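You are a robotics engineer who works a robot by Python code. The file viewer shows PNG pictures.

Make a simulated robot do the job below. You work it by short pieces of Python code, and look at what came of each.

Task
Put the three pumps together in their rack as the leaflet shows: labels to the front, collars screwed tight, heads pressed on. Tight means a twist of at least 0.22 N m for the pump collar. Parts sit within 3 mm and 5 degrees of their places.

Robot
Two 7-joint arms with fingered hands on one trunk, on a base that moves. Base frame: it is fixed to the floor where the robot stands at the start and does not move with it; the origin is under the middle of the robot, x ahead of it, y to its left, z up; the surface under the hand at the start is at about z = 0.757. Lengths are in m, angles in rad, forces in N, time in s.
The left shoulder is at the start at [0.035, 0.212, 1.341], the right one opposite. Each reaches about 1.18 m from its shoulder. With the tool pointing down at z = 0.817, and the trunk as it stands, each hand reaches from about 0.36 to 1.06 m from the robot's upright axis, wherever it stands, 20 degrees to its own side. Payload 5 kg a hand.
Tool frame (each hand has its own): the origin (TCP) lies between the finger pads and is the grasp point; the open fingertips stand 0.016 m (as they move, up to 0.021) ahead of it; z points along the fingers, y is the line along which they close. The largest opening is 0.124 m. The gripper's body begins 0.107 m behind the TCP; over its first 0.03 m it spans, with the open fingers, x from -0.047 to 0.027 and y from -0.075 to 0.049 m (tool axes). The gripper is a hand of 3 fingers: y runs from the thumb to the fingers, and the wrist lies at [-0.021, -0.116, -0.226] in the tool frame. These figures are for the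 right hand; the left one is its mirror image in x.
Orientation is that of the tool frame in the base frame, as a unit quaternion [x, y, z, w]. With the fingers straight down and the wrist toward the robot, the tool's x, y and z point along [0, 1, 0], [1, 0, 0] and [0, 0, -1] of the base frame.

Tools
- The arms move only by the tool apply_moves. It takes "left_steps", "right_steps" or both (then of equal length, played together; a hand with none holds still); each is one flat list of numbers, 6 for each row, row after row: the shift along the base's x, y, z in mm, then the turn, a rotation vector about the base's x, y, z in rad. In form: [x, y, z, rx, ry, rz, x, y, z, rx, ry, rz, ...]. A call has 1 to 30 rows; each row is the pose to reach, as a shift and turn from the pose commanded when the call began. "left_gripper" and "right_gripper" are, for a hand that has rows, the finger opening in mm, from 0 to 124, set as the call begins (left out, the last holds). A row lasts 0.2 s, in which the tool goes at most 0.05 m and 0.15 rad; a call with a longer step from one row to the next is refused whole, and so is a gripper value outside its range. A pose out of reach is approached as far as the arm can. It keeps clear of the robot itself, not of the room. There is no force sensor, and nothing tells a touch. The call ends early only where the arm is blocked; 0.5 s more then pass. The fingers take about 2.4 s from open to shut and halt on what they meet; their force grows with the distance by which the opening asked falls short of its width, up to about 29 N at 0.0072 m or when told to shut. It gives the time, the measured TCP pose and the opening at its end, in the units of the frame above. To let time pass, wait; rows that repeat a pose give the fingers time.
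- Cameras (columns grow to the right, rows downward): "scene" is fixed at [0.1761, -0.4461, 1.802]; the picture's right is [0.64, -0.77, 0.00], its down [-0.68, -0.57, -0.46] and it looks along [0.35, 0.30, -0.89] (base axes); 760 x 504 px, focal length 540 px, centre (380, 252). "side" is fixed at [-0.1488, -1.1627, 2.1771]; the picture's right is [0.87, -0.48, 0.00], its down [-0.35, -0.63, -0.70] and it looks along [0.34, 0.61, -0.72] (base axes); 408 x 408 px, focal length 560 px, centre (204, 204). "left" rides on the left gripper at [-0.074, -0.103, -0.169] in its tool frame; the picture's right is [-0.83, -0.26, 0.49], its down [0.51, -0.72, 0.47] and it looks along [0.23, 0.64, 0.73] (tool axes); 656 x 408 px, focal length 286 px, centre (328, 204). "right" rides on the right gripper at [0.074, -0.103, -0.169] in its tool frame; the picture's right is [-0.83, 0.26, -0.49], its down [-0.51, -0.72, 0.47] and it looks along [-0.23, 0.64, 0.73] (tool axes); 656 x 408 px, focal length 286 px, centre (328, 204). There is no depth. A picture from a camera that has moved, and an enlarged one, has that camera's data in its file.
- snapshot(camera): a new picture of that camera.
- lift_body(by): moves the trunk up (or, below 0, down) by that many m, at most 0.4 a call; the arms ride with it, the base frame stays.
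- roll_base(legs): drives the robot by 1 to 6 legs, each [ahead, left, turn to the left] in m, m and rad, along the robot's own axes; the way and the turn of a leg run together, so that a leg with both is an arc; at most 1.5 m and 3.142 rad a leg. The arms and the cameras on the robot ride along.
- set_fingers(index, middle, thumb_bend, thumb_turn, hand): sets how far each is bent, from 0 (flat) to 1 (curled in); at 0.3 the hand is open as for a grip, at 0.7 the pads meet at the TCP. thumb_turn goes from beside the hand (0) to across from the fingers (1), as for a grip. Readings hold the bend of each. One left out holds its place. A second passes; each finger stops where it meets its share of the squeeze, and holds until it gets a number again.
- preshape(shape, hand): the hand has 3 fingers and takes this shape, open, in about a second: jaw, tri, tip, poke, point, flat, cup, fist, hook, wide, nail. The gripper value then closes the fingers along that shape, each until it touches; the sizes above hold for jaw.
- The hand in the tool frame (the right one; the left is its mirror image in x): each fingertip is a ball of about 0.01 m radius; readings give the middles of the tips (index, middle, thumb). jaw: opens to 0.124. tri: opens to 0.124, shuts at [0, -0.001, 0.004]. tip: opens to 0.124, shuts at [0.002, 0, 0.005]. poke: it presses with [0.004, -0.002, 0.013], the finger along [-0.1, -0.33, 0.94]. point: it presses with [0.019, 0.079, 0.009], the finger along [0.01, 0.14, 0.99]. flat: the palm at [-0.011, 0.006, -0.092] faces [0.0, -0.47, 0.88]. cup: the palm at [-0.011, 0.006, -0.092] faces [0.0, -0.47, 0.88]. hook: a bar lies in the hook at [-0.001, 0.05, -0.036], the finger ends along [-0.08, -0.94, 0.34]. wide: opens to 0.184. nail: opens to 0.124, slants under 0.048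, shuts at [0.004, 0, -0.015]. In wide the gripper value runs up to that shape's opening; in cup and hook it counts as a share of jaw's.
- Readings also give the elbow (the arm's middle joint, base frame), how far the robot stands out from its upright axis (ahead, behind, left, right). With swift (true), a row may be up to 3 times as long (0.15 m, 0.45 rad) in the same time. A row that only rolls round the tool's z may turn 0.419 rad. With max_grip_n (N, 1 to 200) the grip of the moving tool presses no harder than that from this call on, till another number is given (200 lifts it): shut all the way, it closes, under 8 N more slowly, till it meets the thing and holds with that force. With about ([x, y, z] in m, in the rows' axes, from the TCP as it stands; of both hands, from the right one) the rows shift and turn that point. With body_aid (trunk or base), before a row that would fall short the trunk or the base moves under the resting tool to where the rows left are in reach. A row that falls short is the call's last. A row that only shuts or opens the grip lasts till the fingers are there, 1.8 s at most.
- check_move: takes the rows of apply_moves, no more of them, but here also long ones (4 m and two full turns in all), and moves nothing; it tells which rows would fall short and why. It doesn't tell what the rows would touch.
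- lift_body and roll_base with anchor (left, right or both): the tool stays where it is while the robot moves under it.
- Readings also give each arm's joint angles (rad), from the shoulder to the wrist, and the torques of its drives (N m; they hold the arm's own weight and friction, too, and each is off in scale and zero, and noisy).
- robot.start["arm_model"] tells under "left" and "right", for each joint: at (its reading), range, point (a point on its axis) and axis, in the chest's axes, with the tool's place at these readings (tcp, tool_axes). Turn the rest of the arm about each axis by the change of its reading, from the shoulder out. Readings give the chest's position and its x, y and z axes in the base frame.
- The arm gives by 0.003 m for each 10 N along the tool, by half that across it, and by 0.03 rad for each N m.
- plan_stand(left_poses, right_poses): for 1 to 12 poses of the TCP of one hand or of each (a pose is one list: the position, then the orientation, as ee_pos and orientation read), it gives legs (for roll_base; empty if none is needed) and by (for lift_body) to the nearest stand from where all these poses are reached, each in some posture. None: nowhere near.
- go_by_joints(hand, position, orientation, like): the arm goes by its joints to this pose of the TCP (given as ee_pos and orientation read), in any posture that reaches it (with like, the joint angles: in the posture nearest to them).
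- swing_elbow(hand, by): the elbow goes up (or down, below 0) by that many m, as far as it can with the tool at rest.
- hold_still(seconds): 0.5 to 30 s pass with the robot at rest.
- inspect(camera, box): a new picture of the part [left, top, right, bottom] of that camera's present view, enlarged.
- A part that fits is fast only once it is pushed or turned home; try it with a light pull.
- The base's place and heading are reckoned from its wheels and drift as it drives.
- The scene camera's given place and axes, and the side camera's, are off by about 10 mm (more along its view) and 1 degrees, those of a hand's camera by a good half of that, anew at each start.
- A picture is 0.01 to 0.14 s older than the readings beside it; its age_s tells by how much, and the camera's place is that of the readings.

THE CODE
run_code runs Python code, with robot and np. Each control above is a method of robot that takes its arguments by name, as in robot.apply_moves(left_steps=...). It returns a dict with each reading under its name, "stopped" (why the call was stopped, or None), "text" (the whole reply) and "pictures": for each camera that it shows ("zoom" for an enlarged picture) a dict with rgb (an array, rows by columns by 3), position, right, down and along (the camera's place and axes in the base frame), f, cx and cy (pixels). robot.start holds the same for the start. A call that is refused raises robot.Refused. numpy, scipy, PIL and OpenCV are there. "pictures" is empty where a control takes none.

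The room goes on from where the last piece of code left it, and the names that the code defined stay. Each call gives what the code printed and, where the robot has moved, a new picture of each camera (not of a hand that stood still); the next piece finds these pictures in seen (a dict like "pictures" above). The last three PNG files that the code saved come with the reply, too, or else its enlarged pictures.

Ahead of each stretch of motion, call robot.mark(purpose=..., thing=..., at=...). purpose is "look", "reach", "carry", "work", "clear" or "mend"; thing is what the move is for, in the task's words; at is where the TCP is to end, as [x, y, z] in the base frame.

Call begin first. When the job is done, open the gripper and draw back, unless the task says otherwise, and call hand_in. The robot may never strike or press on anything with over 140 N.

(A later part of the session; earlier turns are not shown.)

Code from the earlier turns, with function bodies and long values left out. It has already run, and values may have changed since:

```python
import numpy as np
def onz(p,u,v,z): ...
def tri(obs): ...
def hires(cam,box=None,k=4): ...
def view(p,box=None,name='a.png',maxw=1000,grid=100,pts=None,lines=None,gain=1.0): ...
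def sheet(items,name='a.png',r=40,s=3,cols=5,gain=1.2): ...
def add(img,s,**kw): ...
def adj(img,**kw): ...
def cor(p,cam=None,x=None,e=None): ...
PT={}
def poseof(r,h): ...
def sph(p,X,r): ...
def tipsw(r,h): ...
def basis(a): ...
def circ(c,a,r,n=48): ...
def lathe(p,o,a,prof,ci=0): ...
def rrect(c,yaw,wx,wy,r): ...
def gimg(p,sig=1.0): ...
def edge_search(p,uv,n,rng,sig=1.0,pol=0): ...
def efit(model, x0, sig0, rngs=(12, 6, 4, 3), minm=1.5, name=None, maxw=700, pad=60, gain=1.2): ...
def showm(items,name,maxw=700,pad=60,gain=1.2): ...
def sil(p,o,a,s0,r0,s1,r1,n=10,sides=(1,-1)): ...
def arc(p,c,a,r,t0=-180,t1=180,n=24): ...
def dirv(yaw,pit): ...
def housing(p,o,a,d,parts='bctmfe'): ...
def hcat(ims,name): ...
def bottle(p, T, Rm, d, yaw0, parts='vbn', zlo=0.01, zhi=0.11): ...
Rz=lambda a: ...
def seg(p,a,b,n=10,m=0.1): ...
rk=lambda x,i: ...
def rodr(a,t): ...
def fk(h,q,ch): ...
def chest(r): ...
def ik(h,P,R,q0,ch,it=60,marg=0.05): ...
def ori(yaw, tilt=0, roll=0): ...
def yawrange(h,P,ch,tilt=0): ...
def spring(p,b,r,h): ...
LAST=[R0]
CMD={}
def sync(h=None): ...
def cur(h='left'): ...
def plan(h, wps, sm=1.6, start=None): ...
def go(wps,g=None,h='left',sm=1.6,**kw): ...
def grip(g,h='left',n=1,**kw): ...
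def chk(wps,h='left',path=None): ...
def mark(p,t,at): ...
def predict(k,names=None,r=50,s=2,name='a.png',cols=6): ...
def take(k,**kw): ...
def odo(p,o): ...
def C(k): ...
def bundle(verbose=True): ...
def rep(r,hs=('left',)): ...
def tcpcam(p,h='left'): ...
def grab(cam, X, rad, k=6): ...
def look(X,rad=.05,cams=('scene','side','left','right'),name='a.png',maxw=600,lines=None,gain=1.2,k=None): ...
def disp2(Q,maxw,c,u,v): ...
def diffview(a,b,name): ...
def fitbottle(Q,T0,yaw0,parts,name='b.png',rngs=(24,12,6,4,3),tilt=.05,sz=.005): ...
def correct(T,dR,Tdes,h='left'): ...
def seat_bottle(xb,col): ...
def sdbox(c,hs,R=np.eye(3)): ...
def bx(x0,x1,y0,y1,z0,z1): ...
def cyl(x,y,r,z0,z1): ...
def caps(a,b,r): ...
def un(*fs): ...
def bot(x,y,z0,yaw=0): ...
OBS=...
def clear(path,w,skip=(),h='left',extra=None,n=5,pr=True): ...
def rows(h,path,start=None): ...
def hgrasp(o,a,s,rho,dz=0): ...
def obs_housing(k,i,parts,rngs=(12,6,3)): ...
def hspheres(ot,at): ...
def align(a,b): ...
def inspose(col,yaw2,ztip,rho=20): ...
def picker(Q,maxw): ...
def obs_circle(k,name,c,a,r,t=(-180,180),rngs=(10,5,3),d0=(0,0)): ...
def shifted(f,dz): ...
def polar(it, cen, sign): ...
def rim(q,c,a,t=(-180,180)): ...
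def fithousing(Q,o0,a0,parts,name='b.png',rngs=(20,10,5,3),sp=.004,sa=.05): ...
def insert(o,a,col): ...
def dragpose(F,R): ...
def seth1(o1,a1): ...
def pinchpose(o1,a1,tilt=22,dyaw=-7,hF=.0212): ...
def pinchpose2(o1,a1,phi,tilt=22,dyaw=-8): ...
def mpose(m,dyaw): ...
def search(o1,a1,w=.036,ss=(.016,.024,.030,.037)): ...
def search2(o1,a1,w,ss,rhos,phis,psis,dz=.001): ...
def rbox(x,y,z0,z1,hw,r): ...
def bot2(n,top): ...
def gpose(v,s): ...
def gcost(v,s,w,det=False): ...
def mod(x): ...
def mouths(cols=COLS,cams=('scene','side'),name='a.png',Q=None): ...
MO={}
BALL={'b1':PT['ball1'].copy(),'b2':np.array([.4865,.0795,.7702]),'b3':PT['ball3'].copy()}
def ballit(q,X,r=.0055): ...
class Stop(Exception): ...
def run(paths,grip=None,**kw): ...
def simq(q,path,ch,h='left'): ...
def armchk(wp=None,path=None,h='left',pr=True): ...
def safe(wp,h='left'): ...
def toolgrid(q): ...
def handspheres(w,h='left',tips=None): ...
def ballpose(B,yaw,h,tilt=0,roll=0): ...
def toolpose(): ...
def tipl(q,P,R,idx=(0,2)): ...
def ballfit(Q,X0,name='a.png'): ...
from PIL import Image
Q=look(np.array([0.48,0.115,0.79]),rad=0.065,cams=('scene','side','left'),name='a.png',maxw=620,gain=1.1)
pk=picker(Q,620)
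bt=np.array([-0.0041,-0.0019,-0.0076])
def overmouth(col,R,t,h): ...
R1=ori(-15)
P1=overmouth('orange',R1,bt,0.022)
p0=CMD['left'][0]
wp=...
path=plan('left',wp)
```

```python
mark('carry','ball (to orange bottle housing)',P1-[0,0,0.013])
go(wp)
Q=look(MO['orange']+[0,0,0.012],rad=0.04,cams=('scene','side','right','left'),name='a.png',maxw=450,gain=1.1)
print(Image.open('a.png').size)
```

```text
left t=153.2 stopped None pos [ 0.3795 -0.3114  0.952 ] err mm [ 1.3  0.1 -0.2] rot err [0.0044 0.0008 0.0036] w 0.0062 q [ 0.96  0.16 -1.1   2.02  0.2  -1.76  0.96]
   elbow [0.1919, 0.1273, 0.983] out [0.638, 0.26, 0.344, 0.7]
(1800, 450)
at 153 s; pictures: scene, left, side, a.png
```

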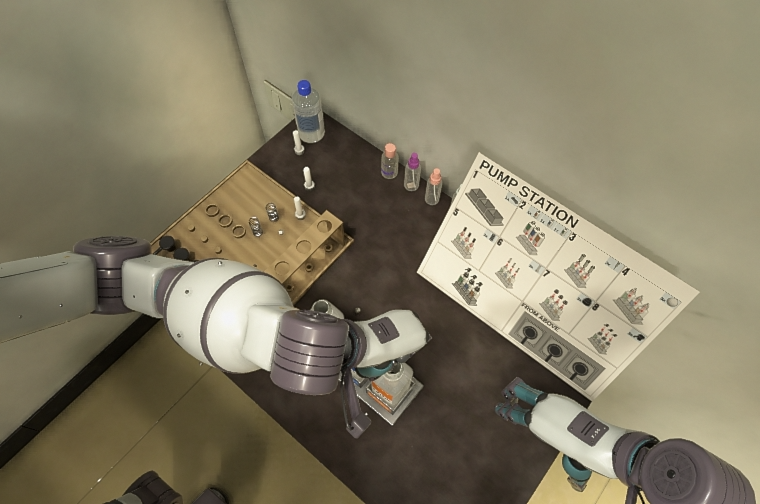

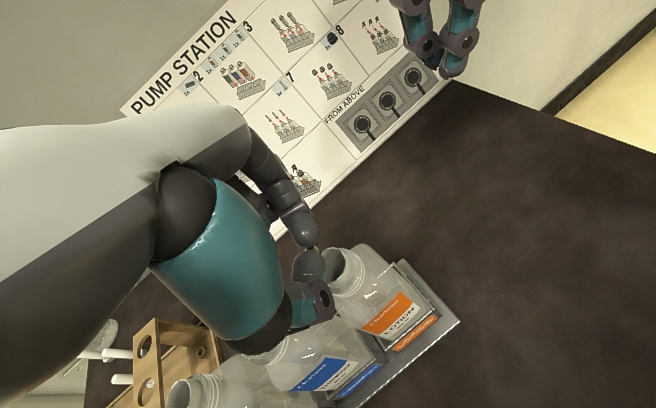

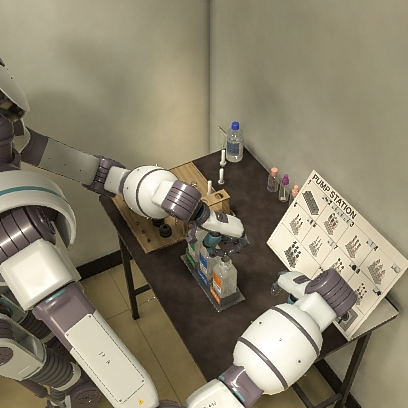

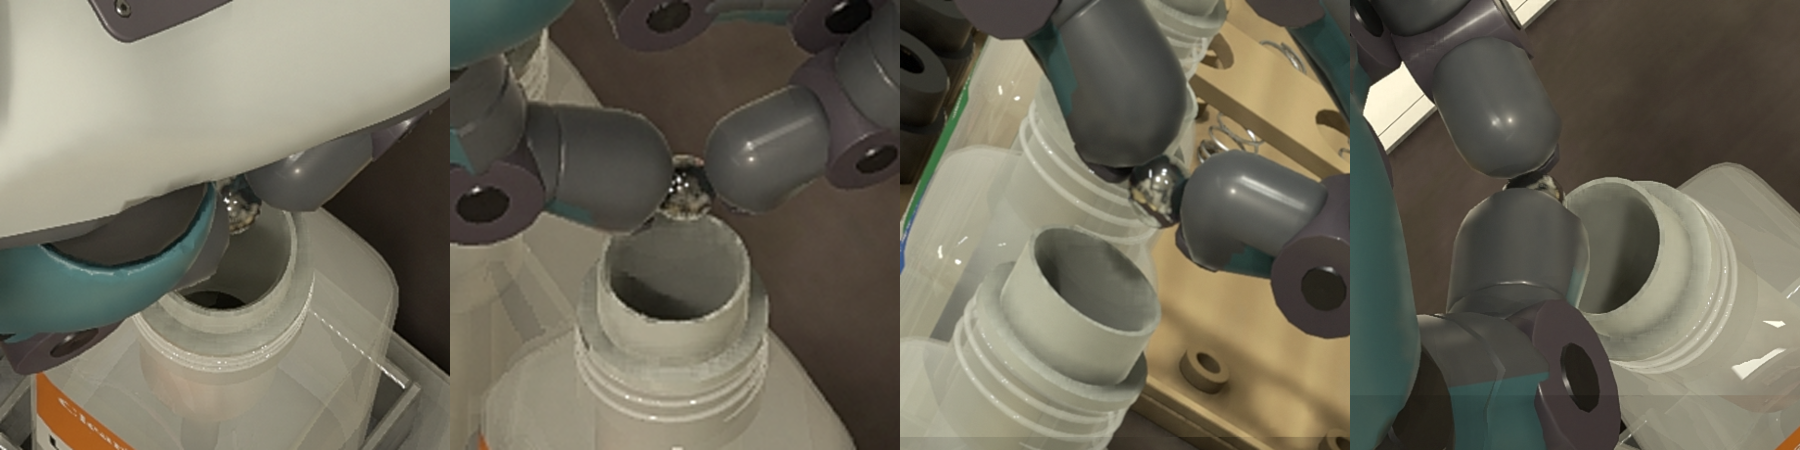

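```python
pk=picker(Q,450)
B=tri([pk('scene',232,204),pk('side',685,189),pk('right',1161,193)]); print(B)
Mo=tri([pk('side',675,270),pk('right',1094,282)]); print(Mo, MO['orange'])
print(B[0]-Mo[0])
```

```text
(array([ 0.3774, -0.315 ,  0.9587]), [np.float64(0.0003056875987972098), np.float64(0.00035407894616371137), np.float64(0.0005557118170240371)])
(array([ 0.3753, -0.3156,  0.9378]), [np.float64(0.0003251726109978104), np.float64(0.00032517261099771855)]) [ 0.3753 -0.315   0.9378]
[0.0021 0.0005 0.0209]
at 153 s; pictures: none, as the robot has not moved
```

```python
go([(CMD['left'][0]+[-0.002,-0.0005,-0.0125],None,0.008)])
r=grip(22)
Q=look(MO['orange']+[0,0,-0.01],rad=0.06,cams=('scene','side','right','left'),name='a.png',maxw=450,gain=1.1)
print(LAST[0]['left_fingertips'])
```

```text
left t=154.4 stopped None pos [ 0.3771 -0.3114  0.9384] err mm [ 0.9  0.6 -1.3] rot err [0.006  0.0021 0.0036] w 0.0062 q [ 0.94  0.17 -1.12  2.01  0.18 -1.74  0.96]
   elbow [0.1856, 0.1325, 0.9815] out [0.638, 0.26, 0.346, 0.7]
left t=155.6 stopped None pos [ 0.3773 -0.3113  0.9386] err mm [ 1.1  0.7 -1.1] rot err [ 0.0056 -0.0007  0.0036] w 0.0214 q [ 0.94  0.17 -1.12  2.01  0.18 -1.74  0.96]
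   elbow [0.1856, 0.1325, 0.9815] out [0.637, 0.26, 0.346, 0.7]
[[-0.005, 0.0213, -0.0148], [0.0131, -0.0043, -0.0583], [-0.0029, -0.0223, -0.0166]]
at 156 s; pictures: scene, left, side, a.png
```

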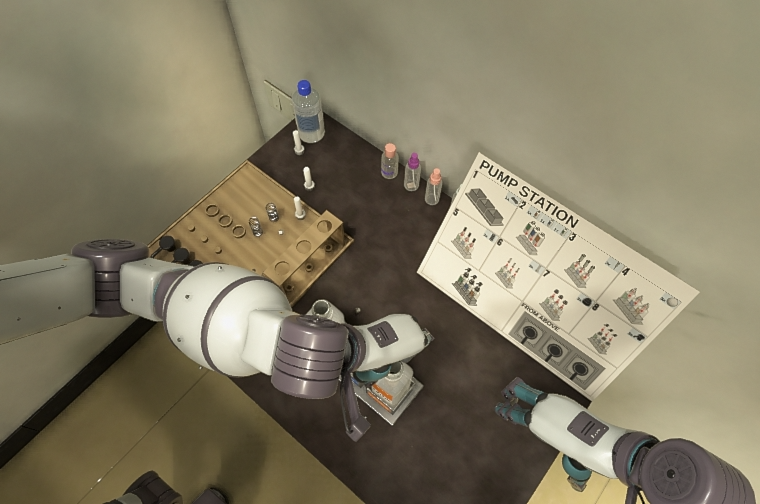

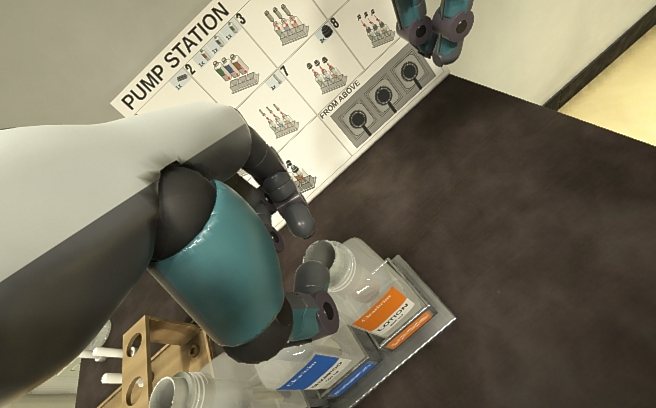

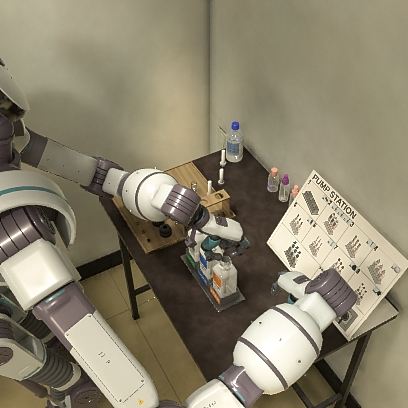

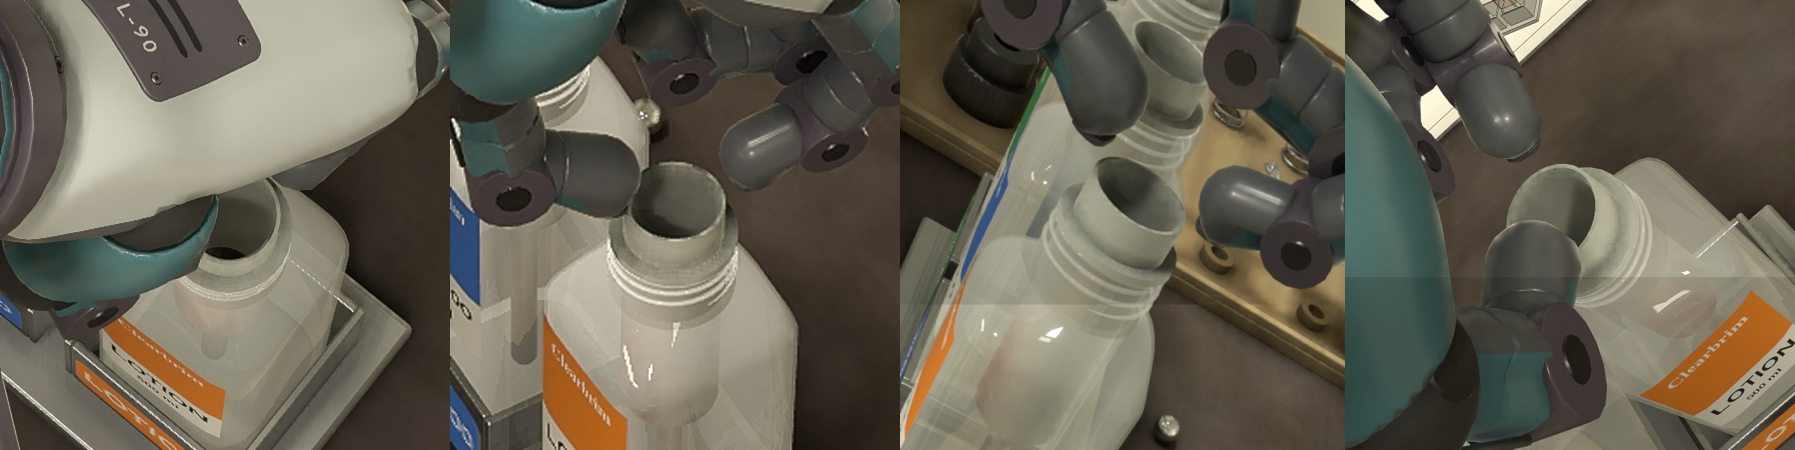

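```python
for yaw in [-40,-55,-70,-80,-90,-100,-110]:
    P,R=ballpose(BALL['b3'],yaw,0.0)
    print(yaw,P,end=' ')
    clear([(P,R),(P+[0,0,0.05],R),(P+[0,0,0.1],R),(P+[0,0,0.15],R)],0.022,skip=('table',))
for yaw in [20,0,-20,-40,-55,-70,-80,-90,-100,-110,-120]:
    P,R=ballpose(BALL['b2'],yaw,0.0)
    print(yaw,P,end=' ')
    clear([(P,R),(P+[0,0,0.02],R),(P+[0,0,0.04],R),(P+[0,0,0.06],R)],0.022,skip=('table','tray'))
```

```text
-40 [ 0.4609 -0.1592  0.7527] clear: rack -6mm(row0,s33), green -3mm(row0,s38), blue 41mm(row0,s57), stand 46mm(row0,s55), rim 68mm(row0,s31)
-55 [ 0.4616 -0.1599  0.7527] clear: rack 4mm(row0,s30), green 6mm(row0,s57), stand 41mm(row0,s55), blue 48mm(row0,s44), rim 60mm(row0,s31)
-70 [ 0.4621 -0.1609  0.7527] clear: rack 14mm(row0,s30), green 15mm(row0,s42), stand 40mm(row0,s55), blue 43mm(row0,s43), rim 54mm(row0,s31)
-80 [ 0.4623 -0.1615  0.7527] clear: green 20mm(row0,s42), rack 21mm(row0,s30), blue 39mm(row0,s12), stand 40mm(row0,s55), rim 52mm(row0,s31)
-90 [ 0.4623 -0.1622  0.7527] clear: green 26mm(row0,s44), rack 29mm(row0,s4), blue 33mm(row0,s12), stand 35mm(row0,s57), rim 52mm(row0,s31)
-100 [ 0.4623 -0.1629  0.7527] clear: rack 22mm(row0,s4), green 22mm(row0,s43), blue 28mm(row0,s12), stand 34mm(row0,s57), rim 53mm(row0,s31)
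-110 [ 0.4621 -0.1636  0.7527] clear: rack 15mm(row0,s4), green 18mm(row0,s43), blue 24mm(row0,s9), stand 33mm(row0,s57), rim 55mm(row0,s31)
20 [0.4863 0.0843 0.7606] clear: s1 -11mm(row0,s19), p3 -6mm(row0,s10), s2 12mm(row0,s13), rim 34mm(row0,s4), s3 41mm(row0,s34)
0 [0.4877 0.0846 0.7606] clear: p3 -13mm(row0,s8), s1 -3mm(row0,s18), s2 14mm(row0,s13), rim 32mm(row0,s4), stand 42mm(row0,s57)
-20 [0.489  0.0843 0.7606] clear: p3 -11mm(row0,s23), s2 0mm(row0,s30), s1 1mm(row0,s16), rings 31mm(row0,s30), rim 34mm(row0,s4)
-40 [0.4902 0.0836 0.7606] clear: s2 -17mm(row0,s32), p3 -7mm(row0,s21), s1 2mm(row0,s13), rings 22mm(row0,s30), stand 35mm(row2,s9)
-55 [0.4909 0.0828 0.7606] clear: s2 -19mm(row0,s32), s1 3mm(row0,s13), p3 4mm(row0,s21), rings 21mm(row0,s30), stand 28mm(row2,s8)
-70 [0.4914 0.0819 0.7606] clear: s2 -6mm(row0,s31), s1 3mm(row0,s28), p3 13mm(row0,s19), stand 23mm(row2,s8), rings 26mm(row0,s30)
-80 [0.4916 0.0812 0.7606] clear: s1 -2mm(row0,s28), s2 3mm(row0,s30), p3 17mm(row0,s18), stand 21mm(row2,s8), rings 31mm(row0,s30)
-90 [0.4917 0.0806 0.7606] clear: s1 -9mm(row0,s29), s2 10mm(row0,s29), p3 19mm(row0,s16), stand 21mm(row2,s8), rings 38mm(row0,s30)
-100 [0.4916 0.0799 0.7606] clear: s1 -16mm(row0,s29), s2 16mm(row0,s28), p3 20mm(row0,s14), stand 23mm(row2,s8), rings 46mm(row0,s30)
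-110 [0.4914 0.0792 0.7606] clear: s1 -23mm(row0,s29), p3 20mm(row0,s13), s2 22mm(row0,s27), stand 22mm(row0,s25), rings 54mm(row0,s30)
-120 [0.4911 0.0786 0.7606] clear: s1 -17mm(row0,s29), p3 20mm(row0,s13), stand 23mm(row0,s25), s2 26mm(row0,s26), rim 47mm(row0,s30)
at 156 s; pictures: none, as the robot has not moved
```

```python
P,R=ballpose(BALL['b3'],-88,0.016)
p0=CMD['left'][0]
wp=[(p0+[0.0,0,0.025],None,0.02),(np.array([0.43,-0.24,0.985]),ori(-45),0.03),(np.array([0.485,-0.17,0.93]),ori(-85),0.03),(P+[0.008,0,0.06],R,0.04),(P,R,0.02)]
safe(wp)
path=plan('left',wp)
clear(path,0.022); print(len(path))
```

```text
arm: ok True elbow ymax 0.285 end [0.18 0.28 1.02] forearm [('stand', 52), ('green', 81)] q [ 0.97  0.48 -1.06  1.55  1.26 -1.07 -0.78]
clear: orange 11mm(row0,s0), table 16mm(row17,s0), green 25mm(row17,s42), rack 32mm(row17,s26), blue 34mm(row17,s12)
18
at 156 s; pictures: scene, side
```

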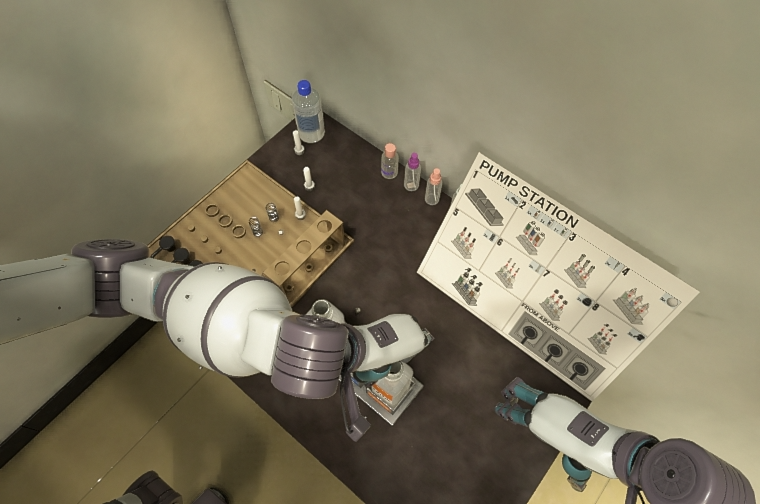

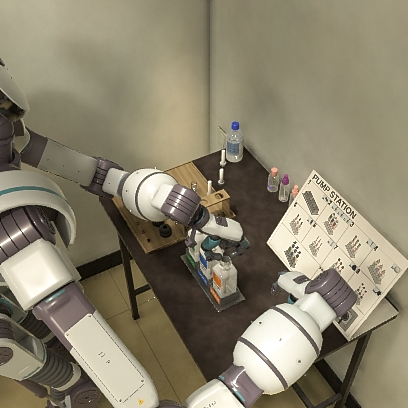

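```python
mark('reach','ball (on the table behind the rack)',P-[0,0,0.017])
go(wp)
Q=look(BALL['b3']+[0,0,0.008],rad=0.035,cams=('scene','side','right','left'),name='a.png',maxw=450,gain=1.3)
Q2=look(MO['orange']+[0,0,-0.01],rad=0.035,cams=('scene',),name='b.png',maxw=600,gain=1.8)
```

```text
left t=159.6 stopped None pos [ 0.4626 -0.1612  0.7677] err mm [ 0.3  0.9 -1. ] rot err [ 0.006  -0.0019  0.0011] w 0.0221 q [ 0.97  0.48 -1.05  1.55  1.25 -1.08 -0.78]
   elbow [0.1733, 0.2726, 1.0204] out [0.704, 0.26, 0.497, 0.7]
at 160 s; pictures: scene, left, side, a.png, b.png
```

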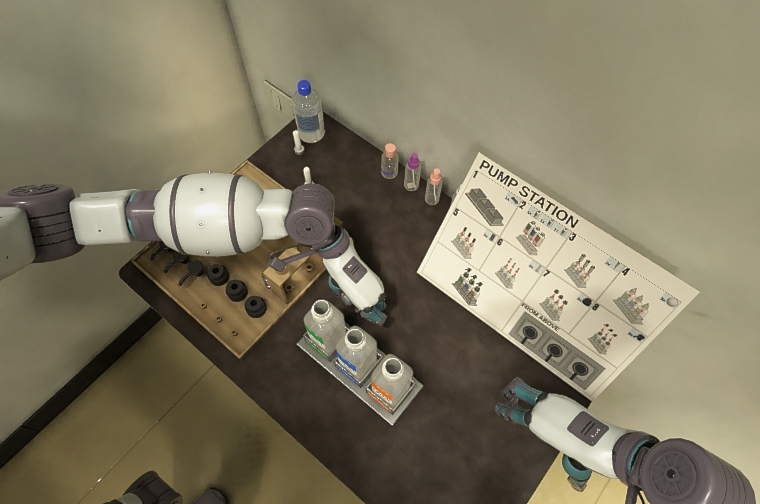

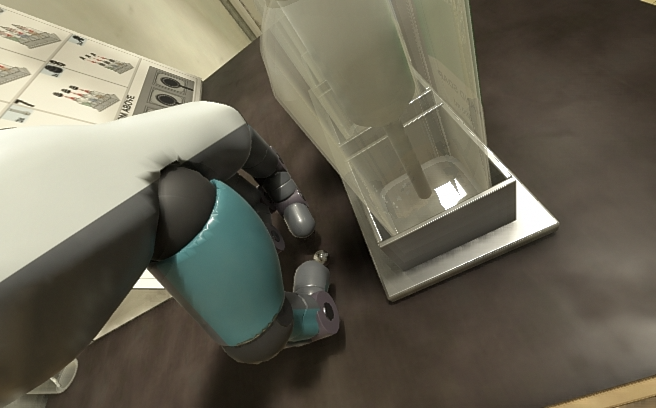

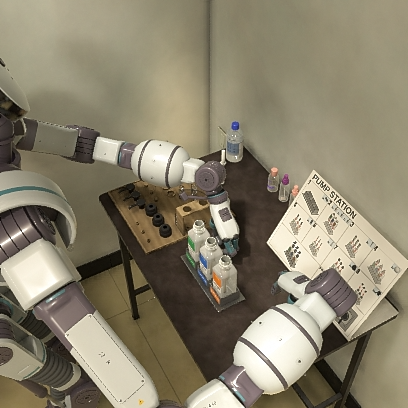

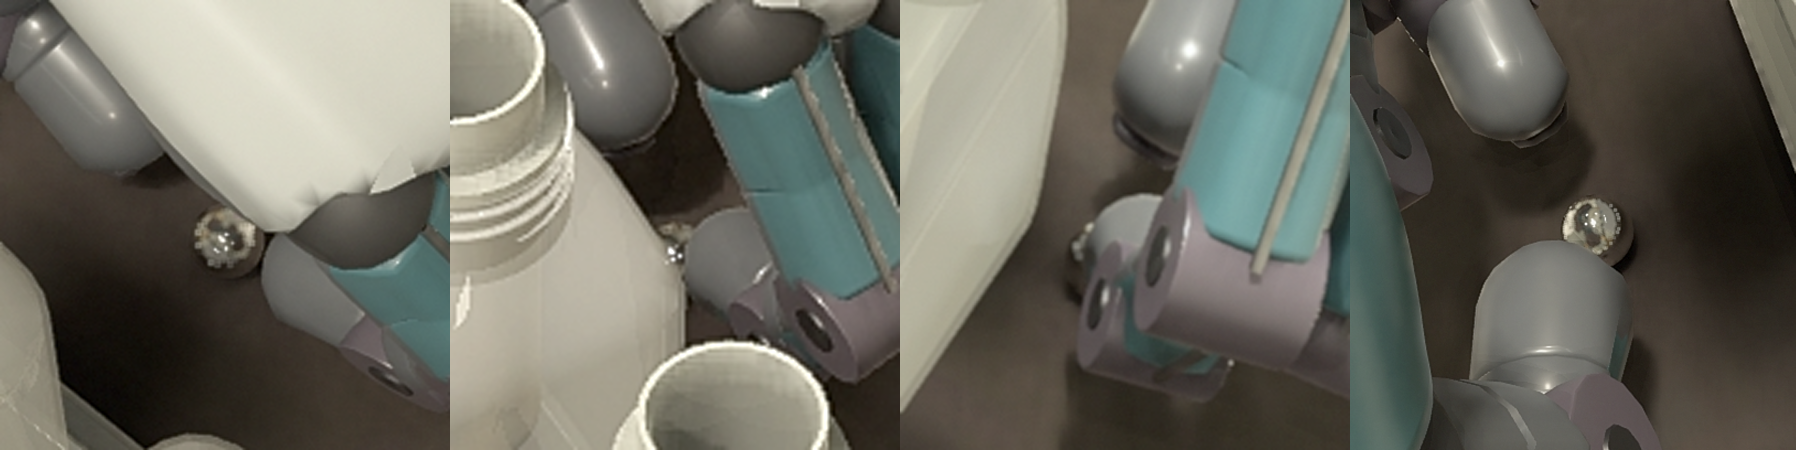

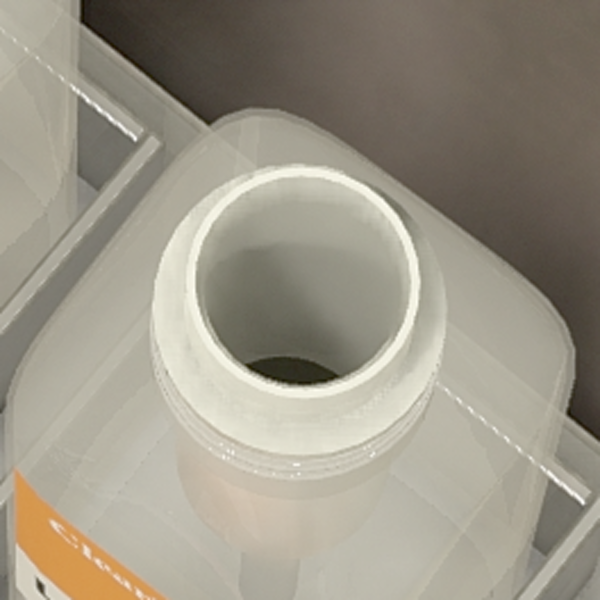

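```python
pk=picker(Q,450)
B=tri([pk('scene',229,243),pk('left',1597,232)]); print(B)
print(onz(*pk('scene',229,243),0.7622), onz(*pk('left',1597,232),0.7622))
Pt,Rt=toolpose(); print(Pt, Rt.T@(B[0]-Pt), CMD['left'][0])
print(LAST[0]['left_fingertips'])
```

```text
(array([ 0.4577, -0.1629,  0.7639]), [np.float64(0.00017178981346687697), np.float64(0.0001717898134667592)])
[ 0.4584 -0.1624  0.7622] [ 0.4583 -0.1639  0.7622]
[ 0.4623 -0.1619  0.7684] [-0.0046  0.0009  0.0045] [ 0.4623 -0.1621  0.7687]
[[-0.005, 0.0213, -0.0148], [0.0133, -0.0042, -0.0574], [-0.0029, -0.0223, -0.0166]]
at 160 s; pictures: 846_zoom.png
```

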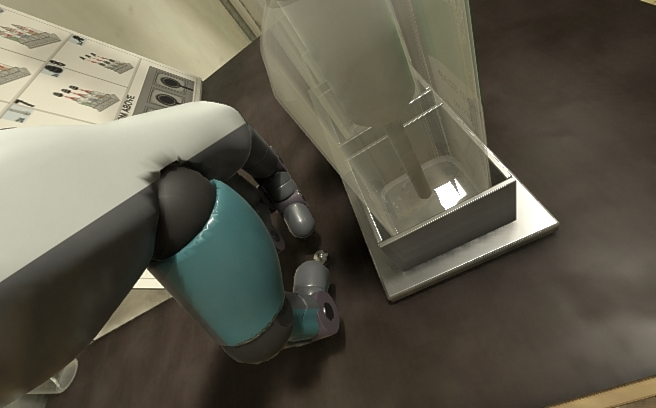

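```python
go([(CMD['left'][0]+[-0.0003,-0.0006,-0.0168],None,0.009)])
grip(0,max_grip_n=5)
print(LAST[0]['left_gripper_width'],LAST[0]['left_fingertips'])
if LAST[0]['left_gripper_width']>0.004:
    mark('carry','ball (to blue bottle housing)',MO['blue'])
    go([(CMD['left'][0]+[0,0,0.024],None,0.008)])
Pt,Rt=toolpose()
Q=look(Pt+Rt@bt,rad=0.03,cams=('scene','side','right','left'),name='a.png',maxw=450,gain=1.3)
```

```text
left t=160.7 stopped None pos [ 0.4632 -0.1632  0.7522] err mm [ 1.2 -0.5  0.3] rot err [ 0.006  -0.0019  0.0011] w 0.0222 q [ 0.96  0.46 -1.06  1.52  1.25 -1.07 -0.8 ]
   elbow [0.1731, 0.2676, 1.0119] out [0.705, 0.26, 0.493, 0.7]
left t=162.0 stopped None pos [ 0.463  -0.1629  0.7517] err mm [ 1.  -0.2 -0.2] rot err [ 0.0081 -0.0039  0.0011] w 0.0084 q [ 0.96  0.46 -1.06  1.52  1.25 -1.07 -0.8 ]
   elbow [0.171, 0.2671, 1.0153] out [0.705, 0.26, 0.493, 0.7]
0.0084 [[-0.006, 0.0129, -0.0145], [0.0128, -0.0039, -0.0588], [-0.0026, -0.0149, -0.0167]]
left t=163.5 stopped None pos [ 0.4647 -0.1614  0.7756] err mm [ 2.7  1.3 -0.3] rot err [ 0.0081 -0.0039  0.0011] w 0.006 q [ 0.97  0.48 -1.05  1.56  1.25 -1.09 -0.77]
   elbow [0.175, 0.275, 1.0192] out [0.704, 0.26, 0.498, 0.7]
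at 164 s; pictures: scene, left, side, a.png
```

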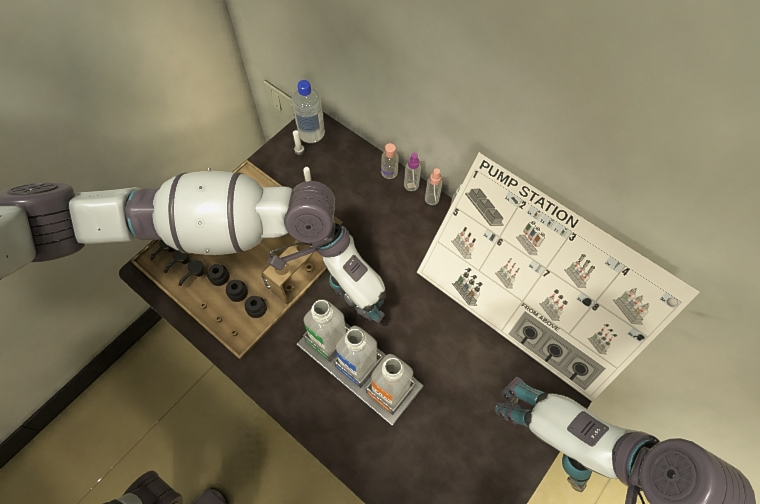

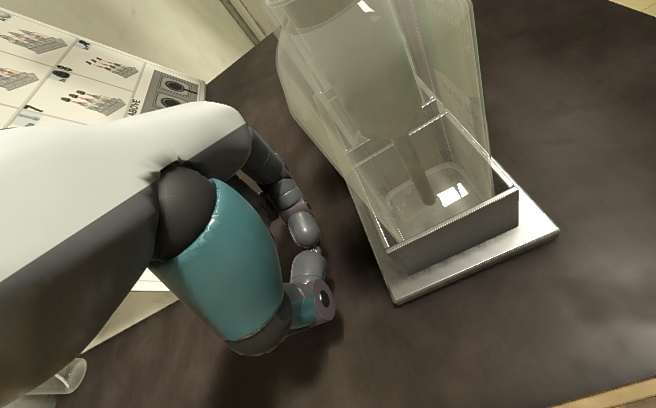

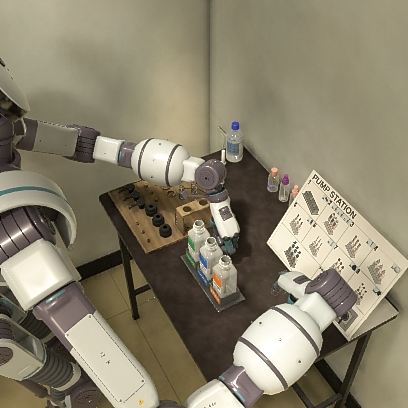

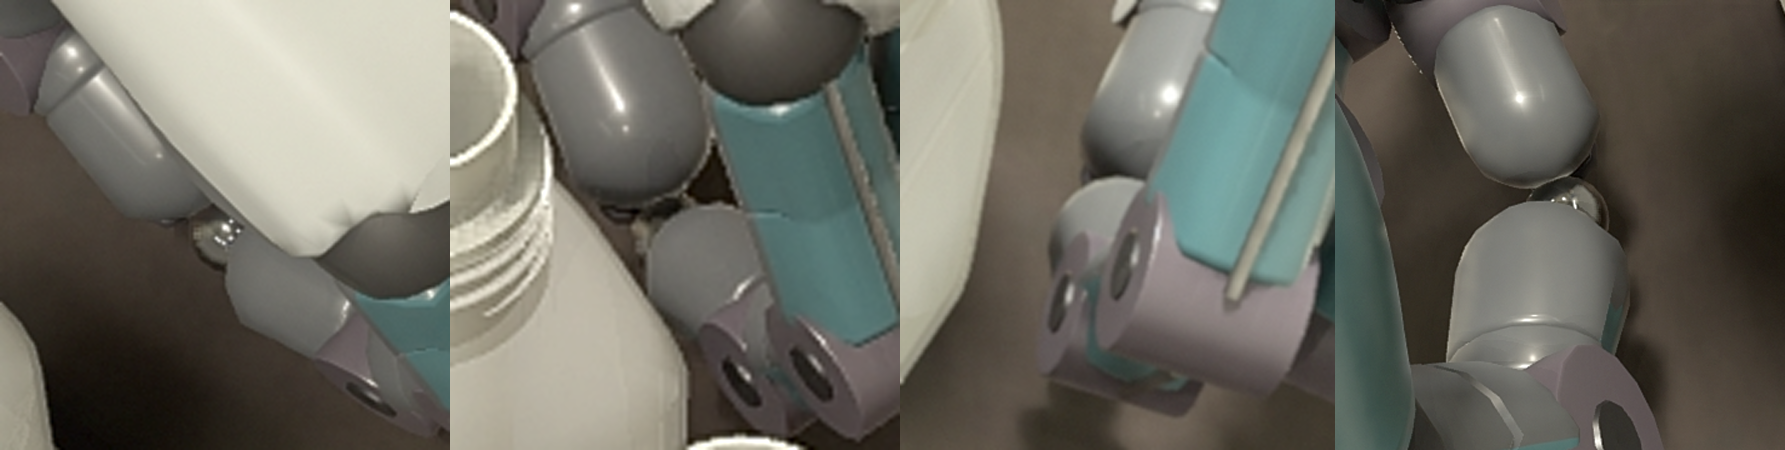

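```python
def cylsdf(c,r,z0,z1):
    c=np.array(c[:2],float)
    def f(X):
        X=np.asarray(X); dr=np.linalg.norm(X[...,:2]-c,axis=-1)-r; dz=np.maximum(z0-X[...,2],X[...,2]-z1)
        return np.minimum(np.maximum(dr,dz),0)+np.hypot(np.maximum(dr,0),np.maximum(dz,0))
    return f
for c in MO: OBS['h_'+c]=cylsdf(MO[c],0.014,0.90,0.938)
for s in ['s1','s2']: OBS[s]=cylsdf(PT[s],0.0112,0.764,0.8145)
R1=ori(-70)
P1=overmouth('blue',R1,bt,0.022)
p0=CMD['left'][0]
wp=[(p0+[0.003,0,0.03],None,0.015),(np.array([0.468,-0.17,0.93]),None,0.04),(np.array([0.44,-0.205,0.98]),ori(-78),0.035),(P1+[0.01,0.005,0.018],R1,0.03),(P1,R1,0.02)]
safe(wp)
path=plan('left',wp)
clear(path,0.006); print(len(path))
clear([(P1-[0,0,0.0125],R1)],0.022)
```

```text
arm: ok True elbow ymax 0.287 end [0.2  0.27 1.04] forearm [('stand', 60), ('green', 86)] q [ 1.05  0.47 -1.04  2.03  0.94 -1.28  0.04]
clear: blue 17mm(row11,s0), h_blue 18mm(row11,s0), green 26mm(row0,s42), table 28mm(row0,s0), orange 33mm(row11,s4)
12
clear: blue 5mm(row0,s0), h_blue 7mm(row0,s26), green 18mm(row0,s30), orange 20mm(row0,s4), h_green 22mm(row0,s30)
at 164 s; pictures: scene, side
```

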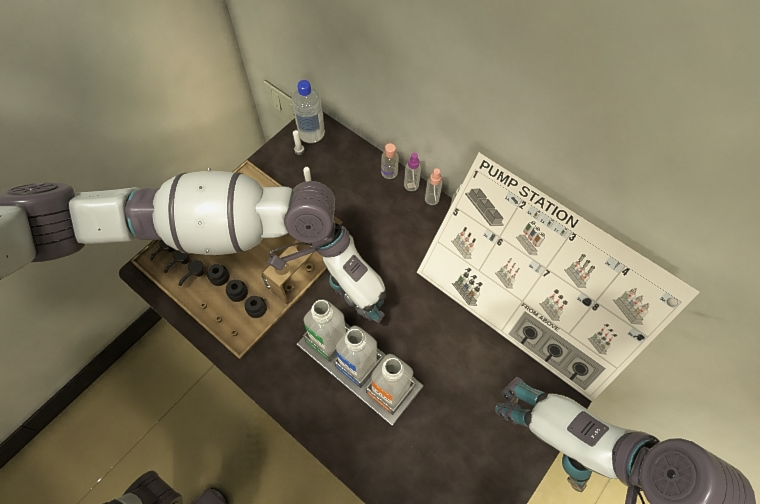

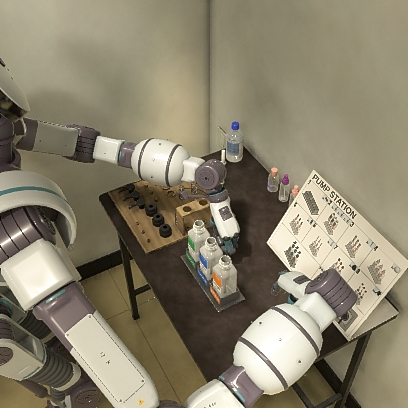

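```python
mark('carry','ball (to blue bottle housing)',P1-[0,0,0.0125])
go(wp)
Q=look(MO['blue']+[0,0,0.012],rad=0.04,cams=('scene','side','right','left'),name='a.png',maxw=450,gain=1.1)
```

```text
left t=166.3 stopped None pos [ 0.3796 -0.2364  0.9534] err mm [ 1.5 -0.3  1. ] rot err [ 0.0043 -0.0013 -0.0033] w 0.006 q [ 1.05  0.47 -1.04  2.02  0.95 -1.29  0.03]
   elbow [0.2005, 0.2682, 1.0415] out [0.638, 0.26, 0.487, 0.7]
at 166 s; pictures: scene, left, side, a.png
```

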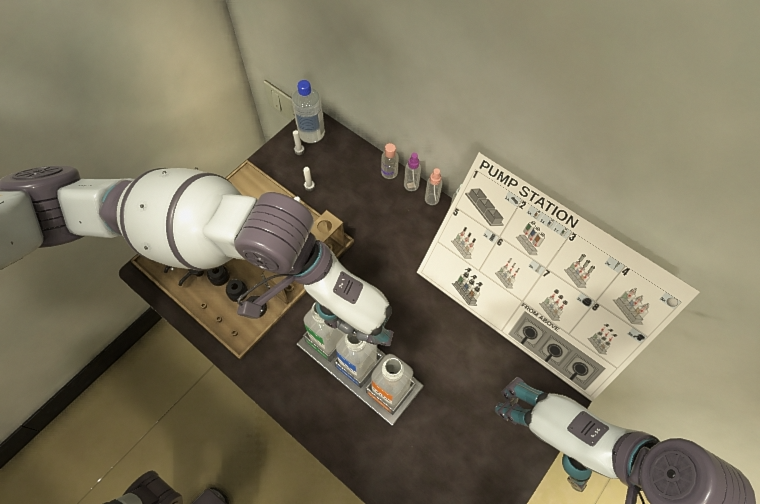

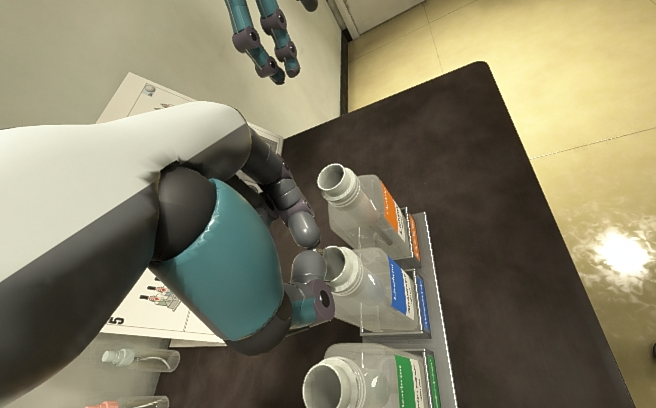

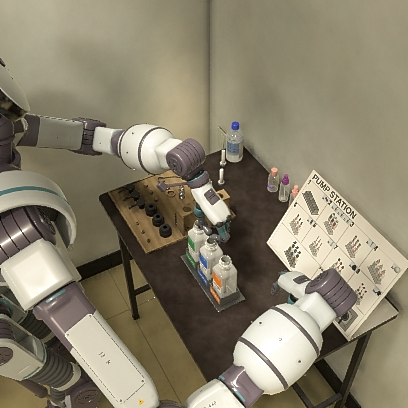

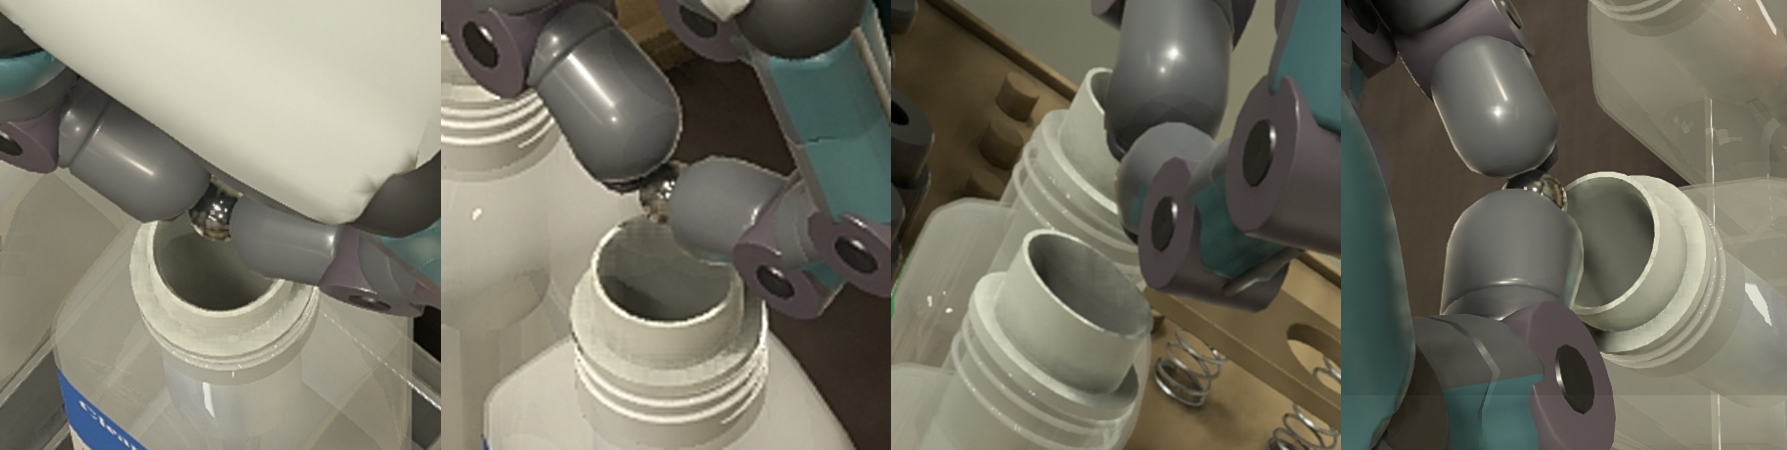

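```python
pk=picker(Q,450)
B=tri([pk('scene',219,210),pk('side',670,193),pk('left',1535,203)]); print(B)
d=B[0]-MO['blue']; print(d)
assert np.linalg.norm(d[:2])<0.004 and 0.017<d[2]<0.026
go([(CMD['left'][0]+[-d[0],-d[1],0.0085-d[2]],None,0.008)])
r=grip(22)
Q=look(MO['blue']+[0,0,-0.01],rad=0.06,cams=('scene','side','right','left'),name='a.png',maxw=450,gain=1.1)
```

```text
(array([ 0.3737, -0.2364,  0.9597]), [np.float64(0.00011020413533396888), np.float64(0.00010533881970656772), np.float64(8.20376027649752e-05)])
[ 0.0001 -0.0007  0.0217]
left t=167.4 stopped None pos [ 0.3791 -0.2366  0.9383] err mm [ 1.1 -1.1 -1. ] rot err [ 0.0059  0.001  -0.0053] w 0.006 q [ 1.03  0.47 -1.04  2.01  0.94 -1.27  0.01]
   elbow [0.1956, 0.2716, 1.0371] out [0.637, 0.26, 0.488, 0.7]
left t=168.9 stopped None pos [ 0.3794 -0.2365  0.9387] err mm [ 1.4 -1.  -0.6] rot err [ 0.0043 -0.0013 -0.0053] w 0.0225 q [ 1.03  0.47 -1.04  2.01  0.93 -1.27  0.01]
   elbow [0.1966, 0.2681, 1.0352] out [0.637, 0.26, 0.488, 0.7]
at 169 s; pictures: scene, left, side, a.png
```

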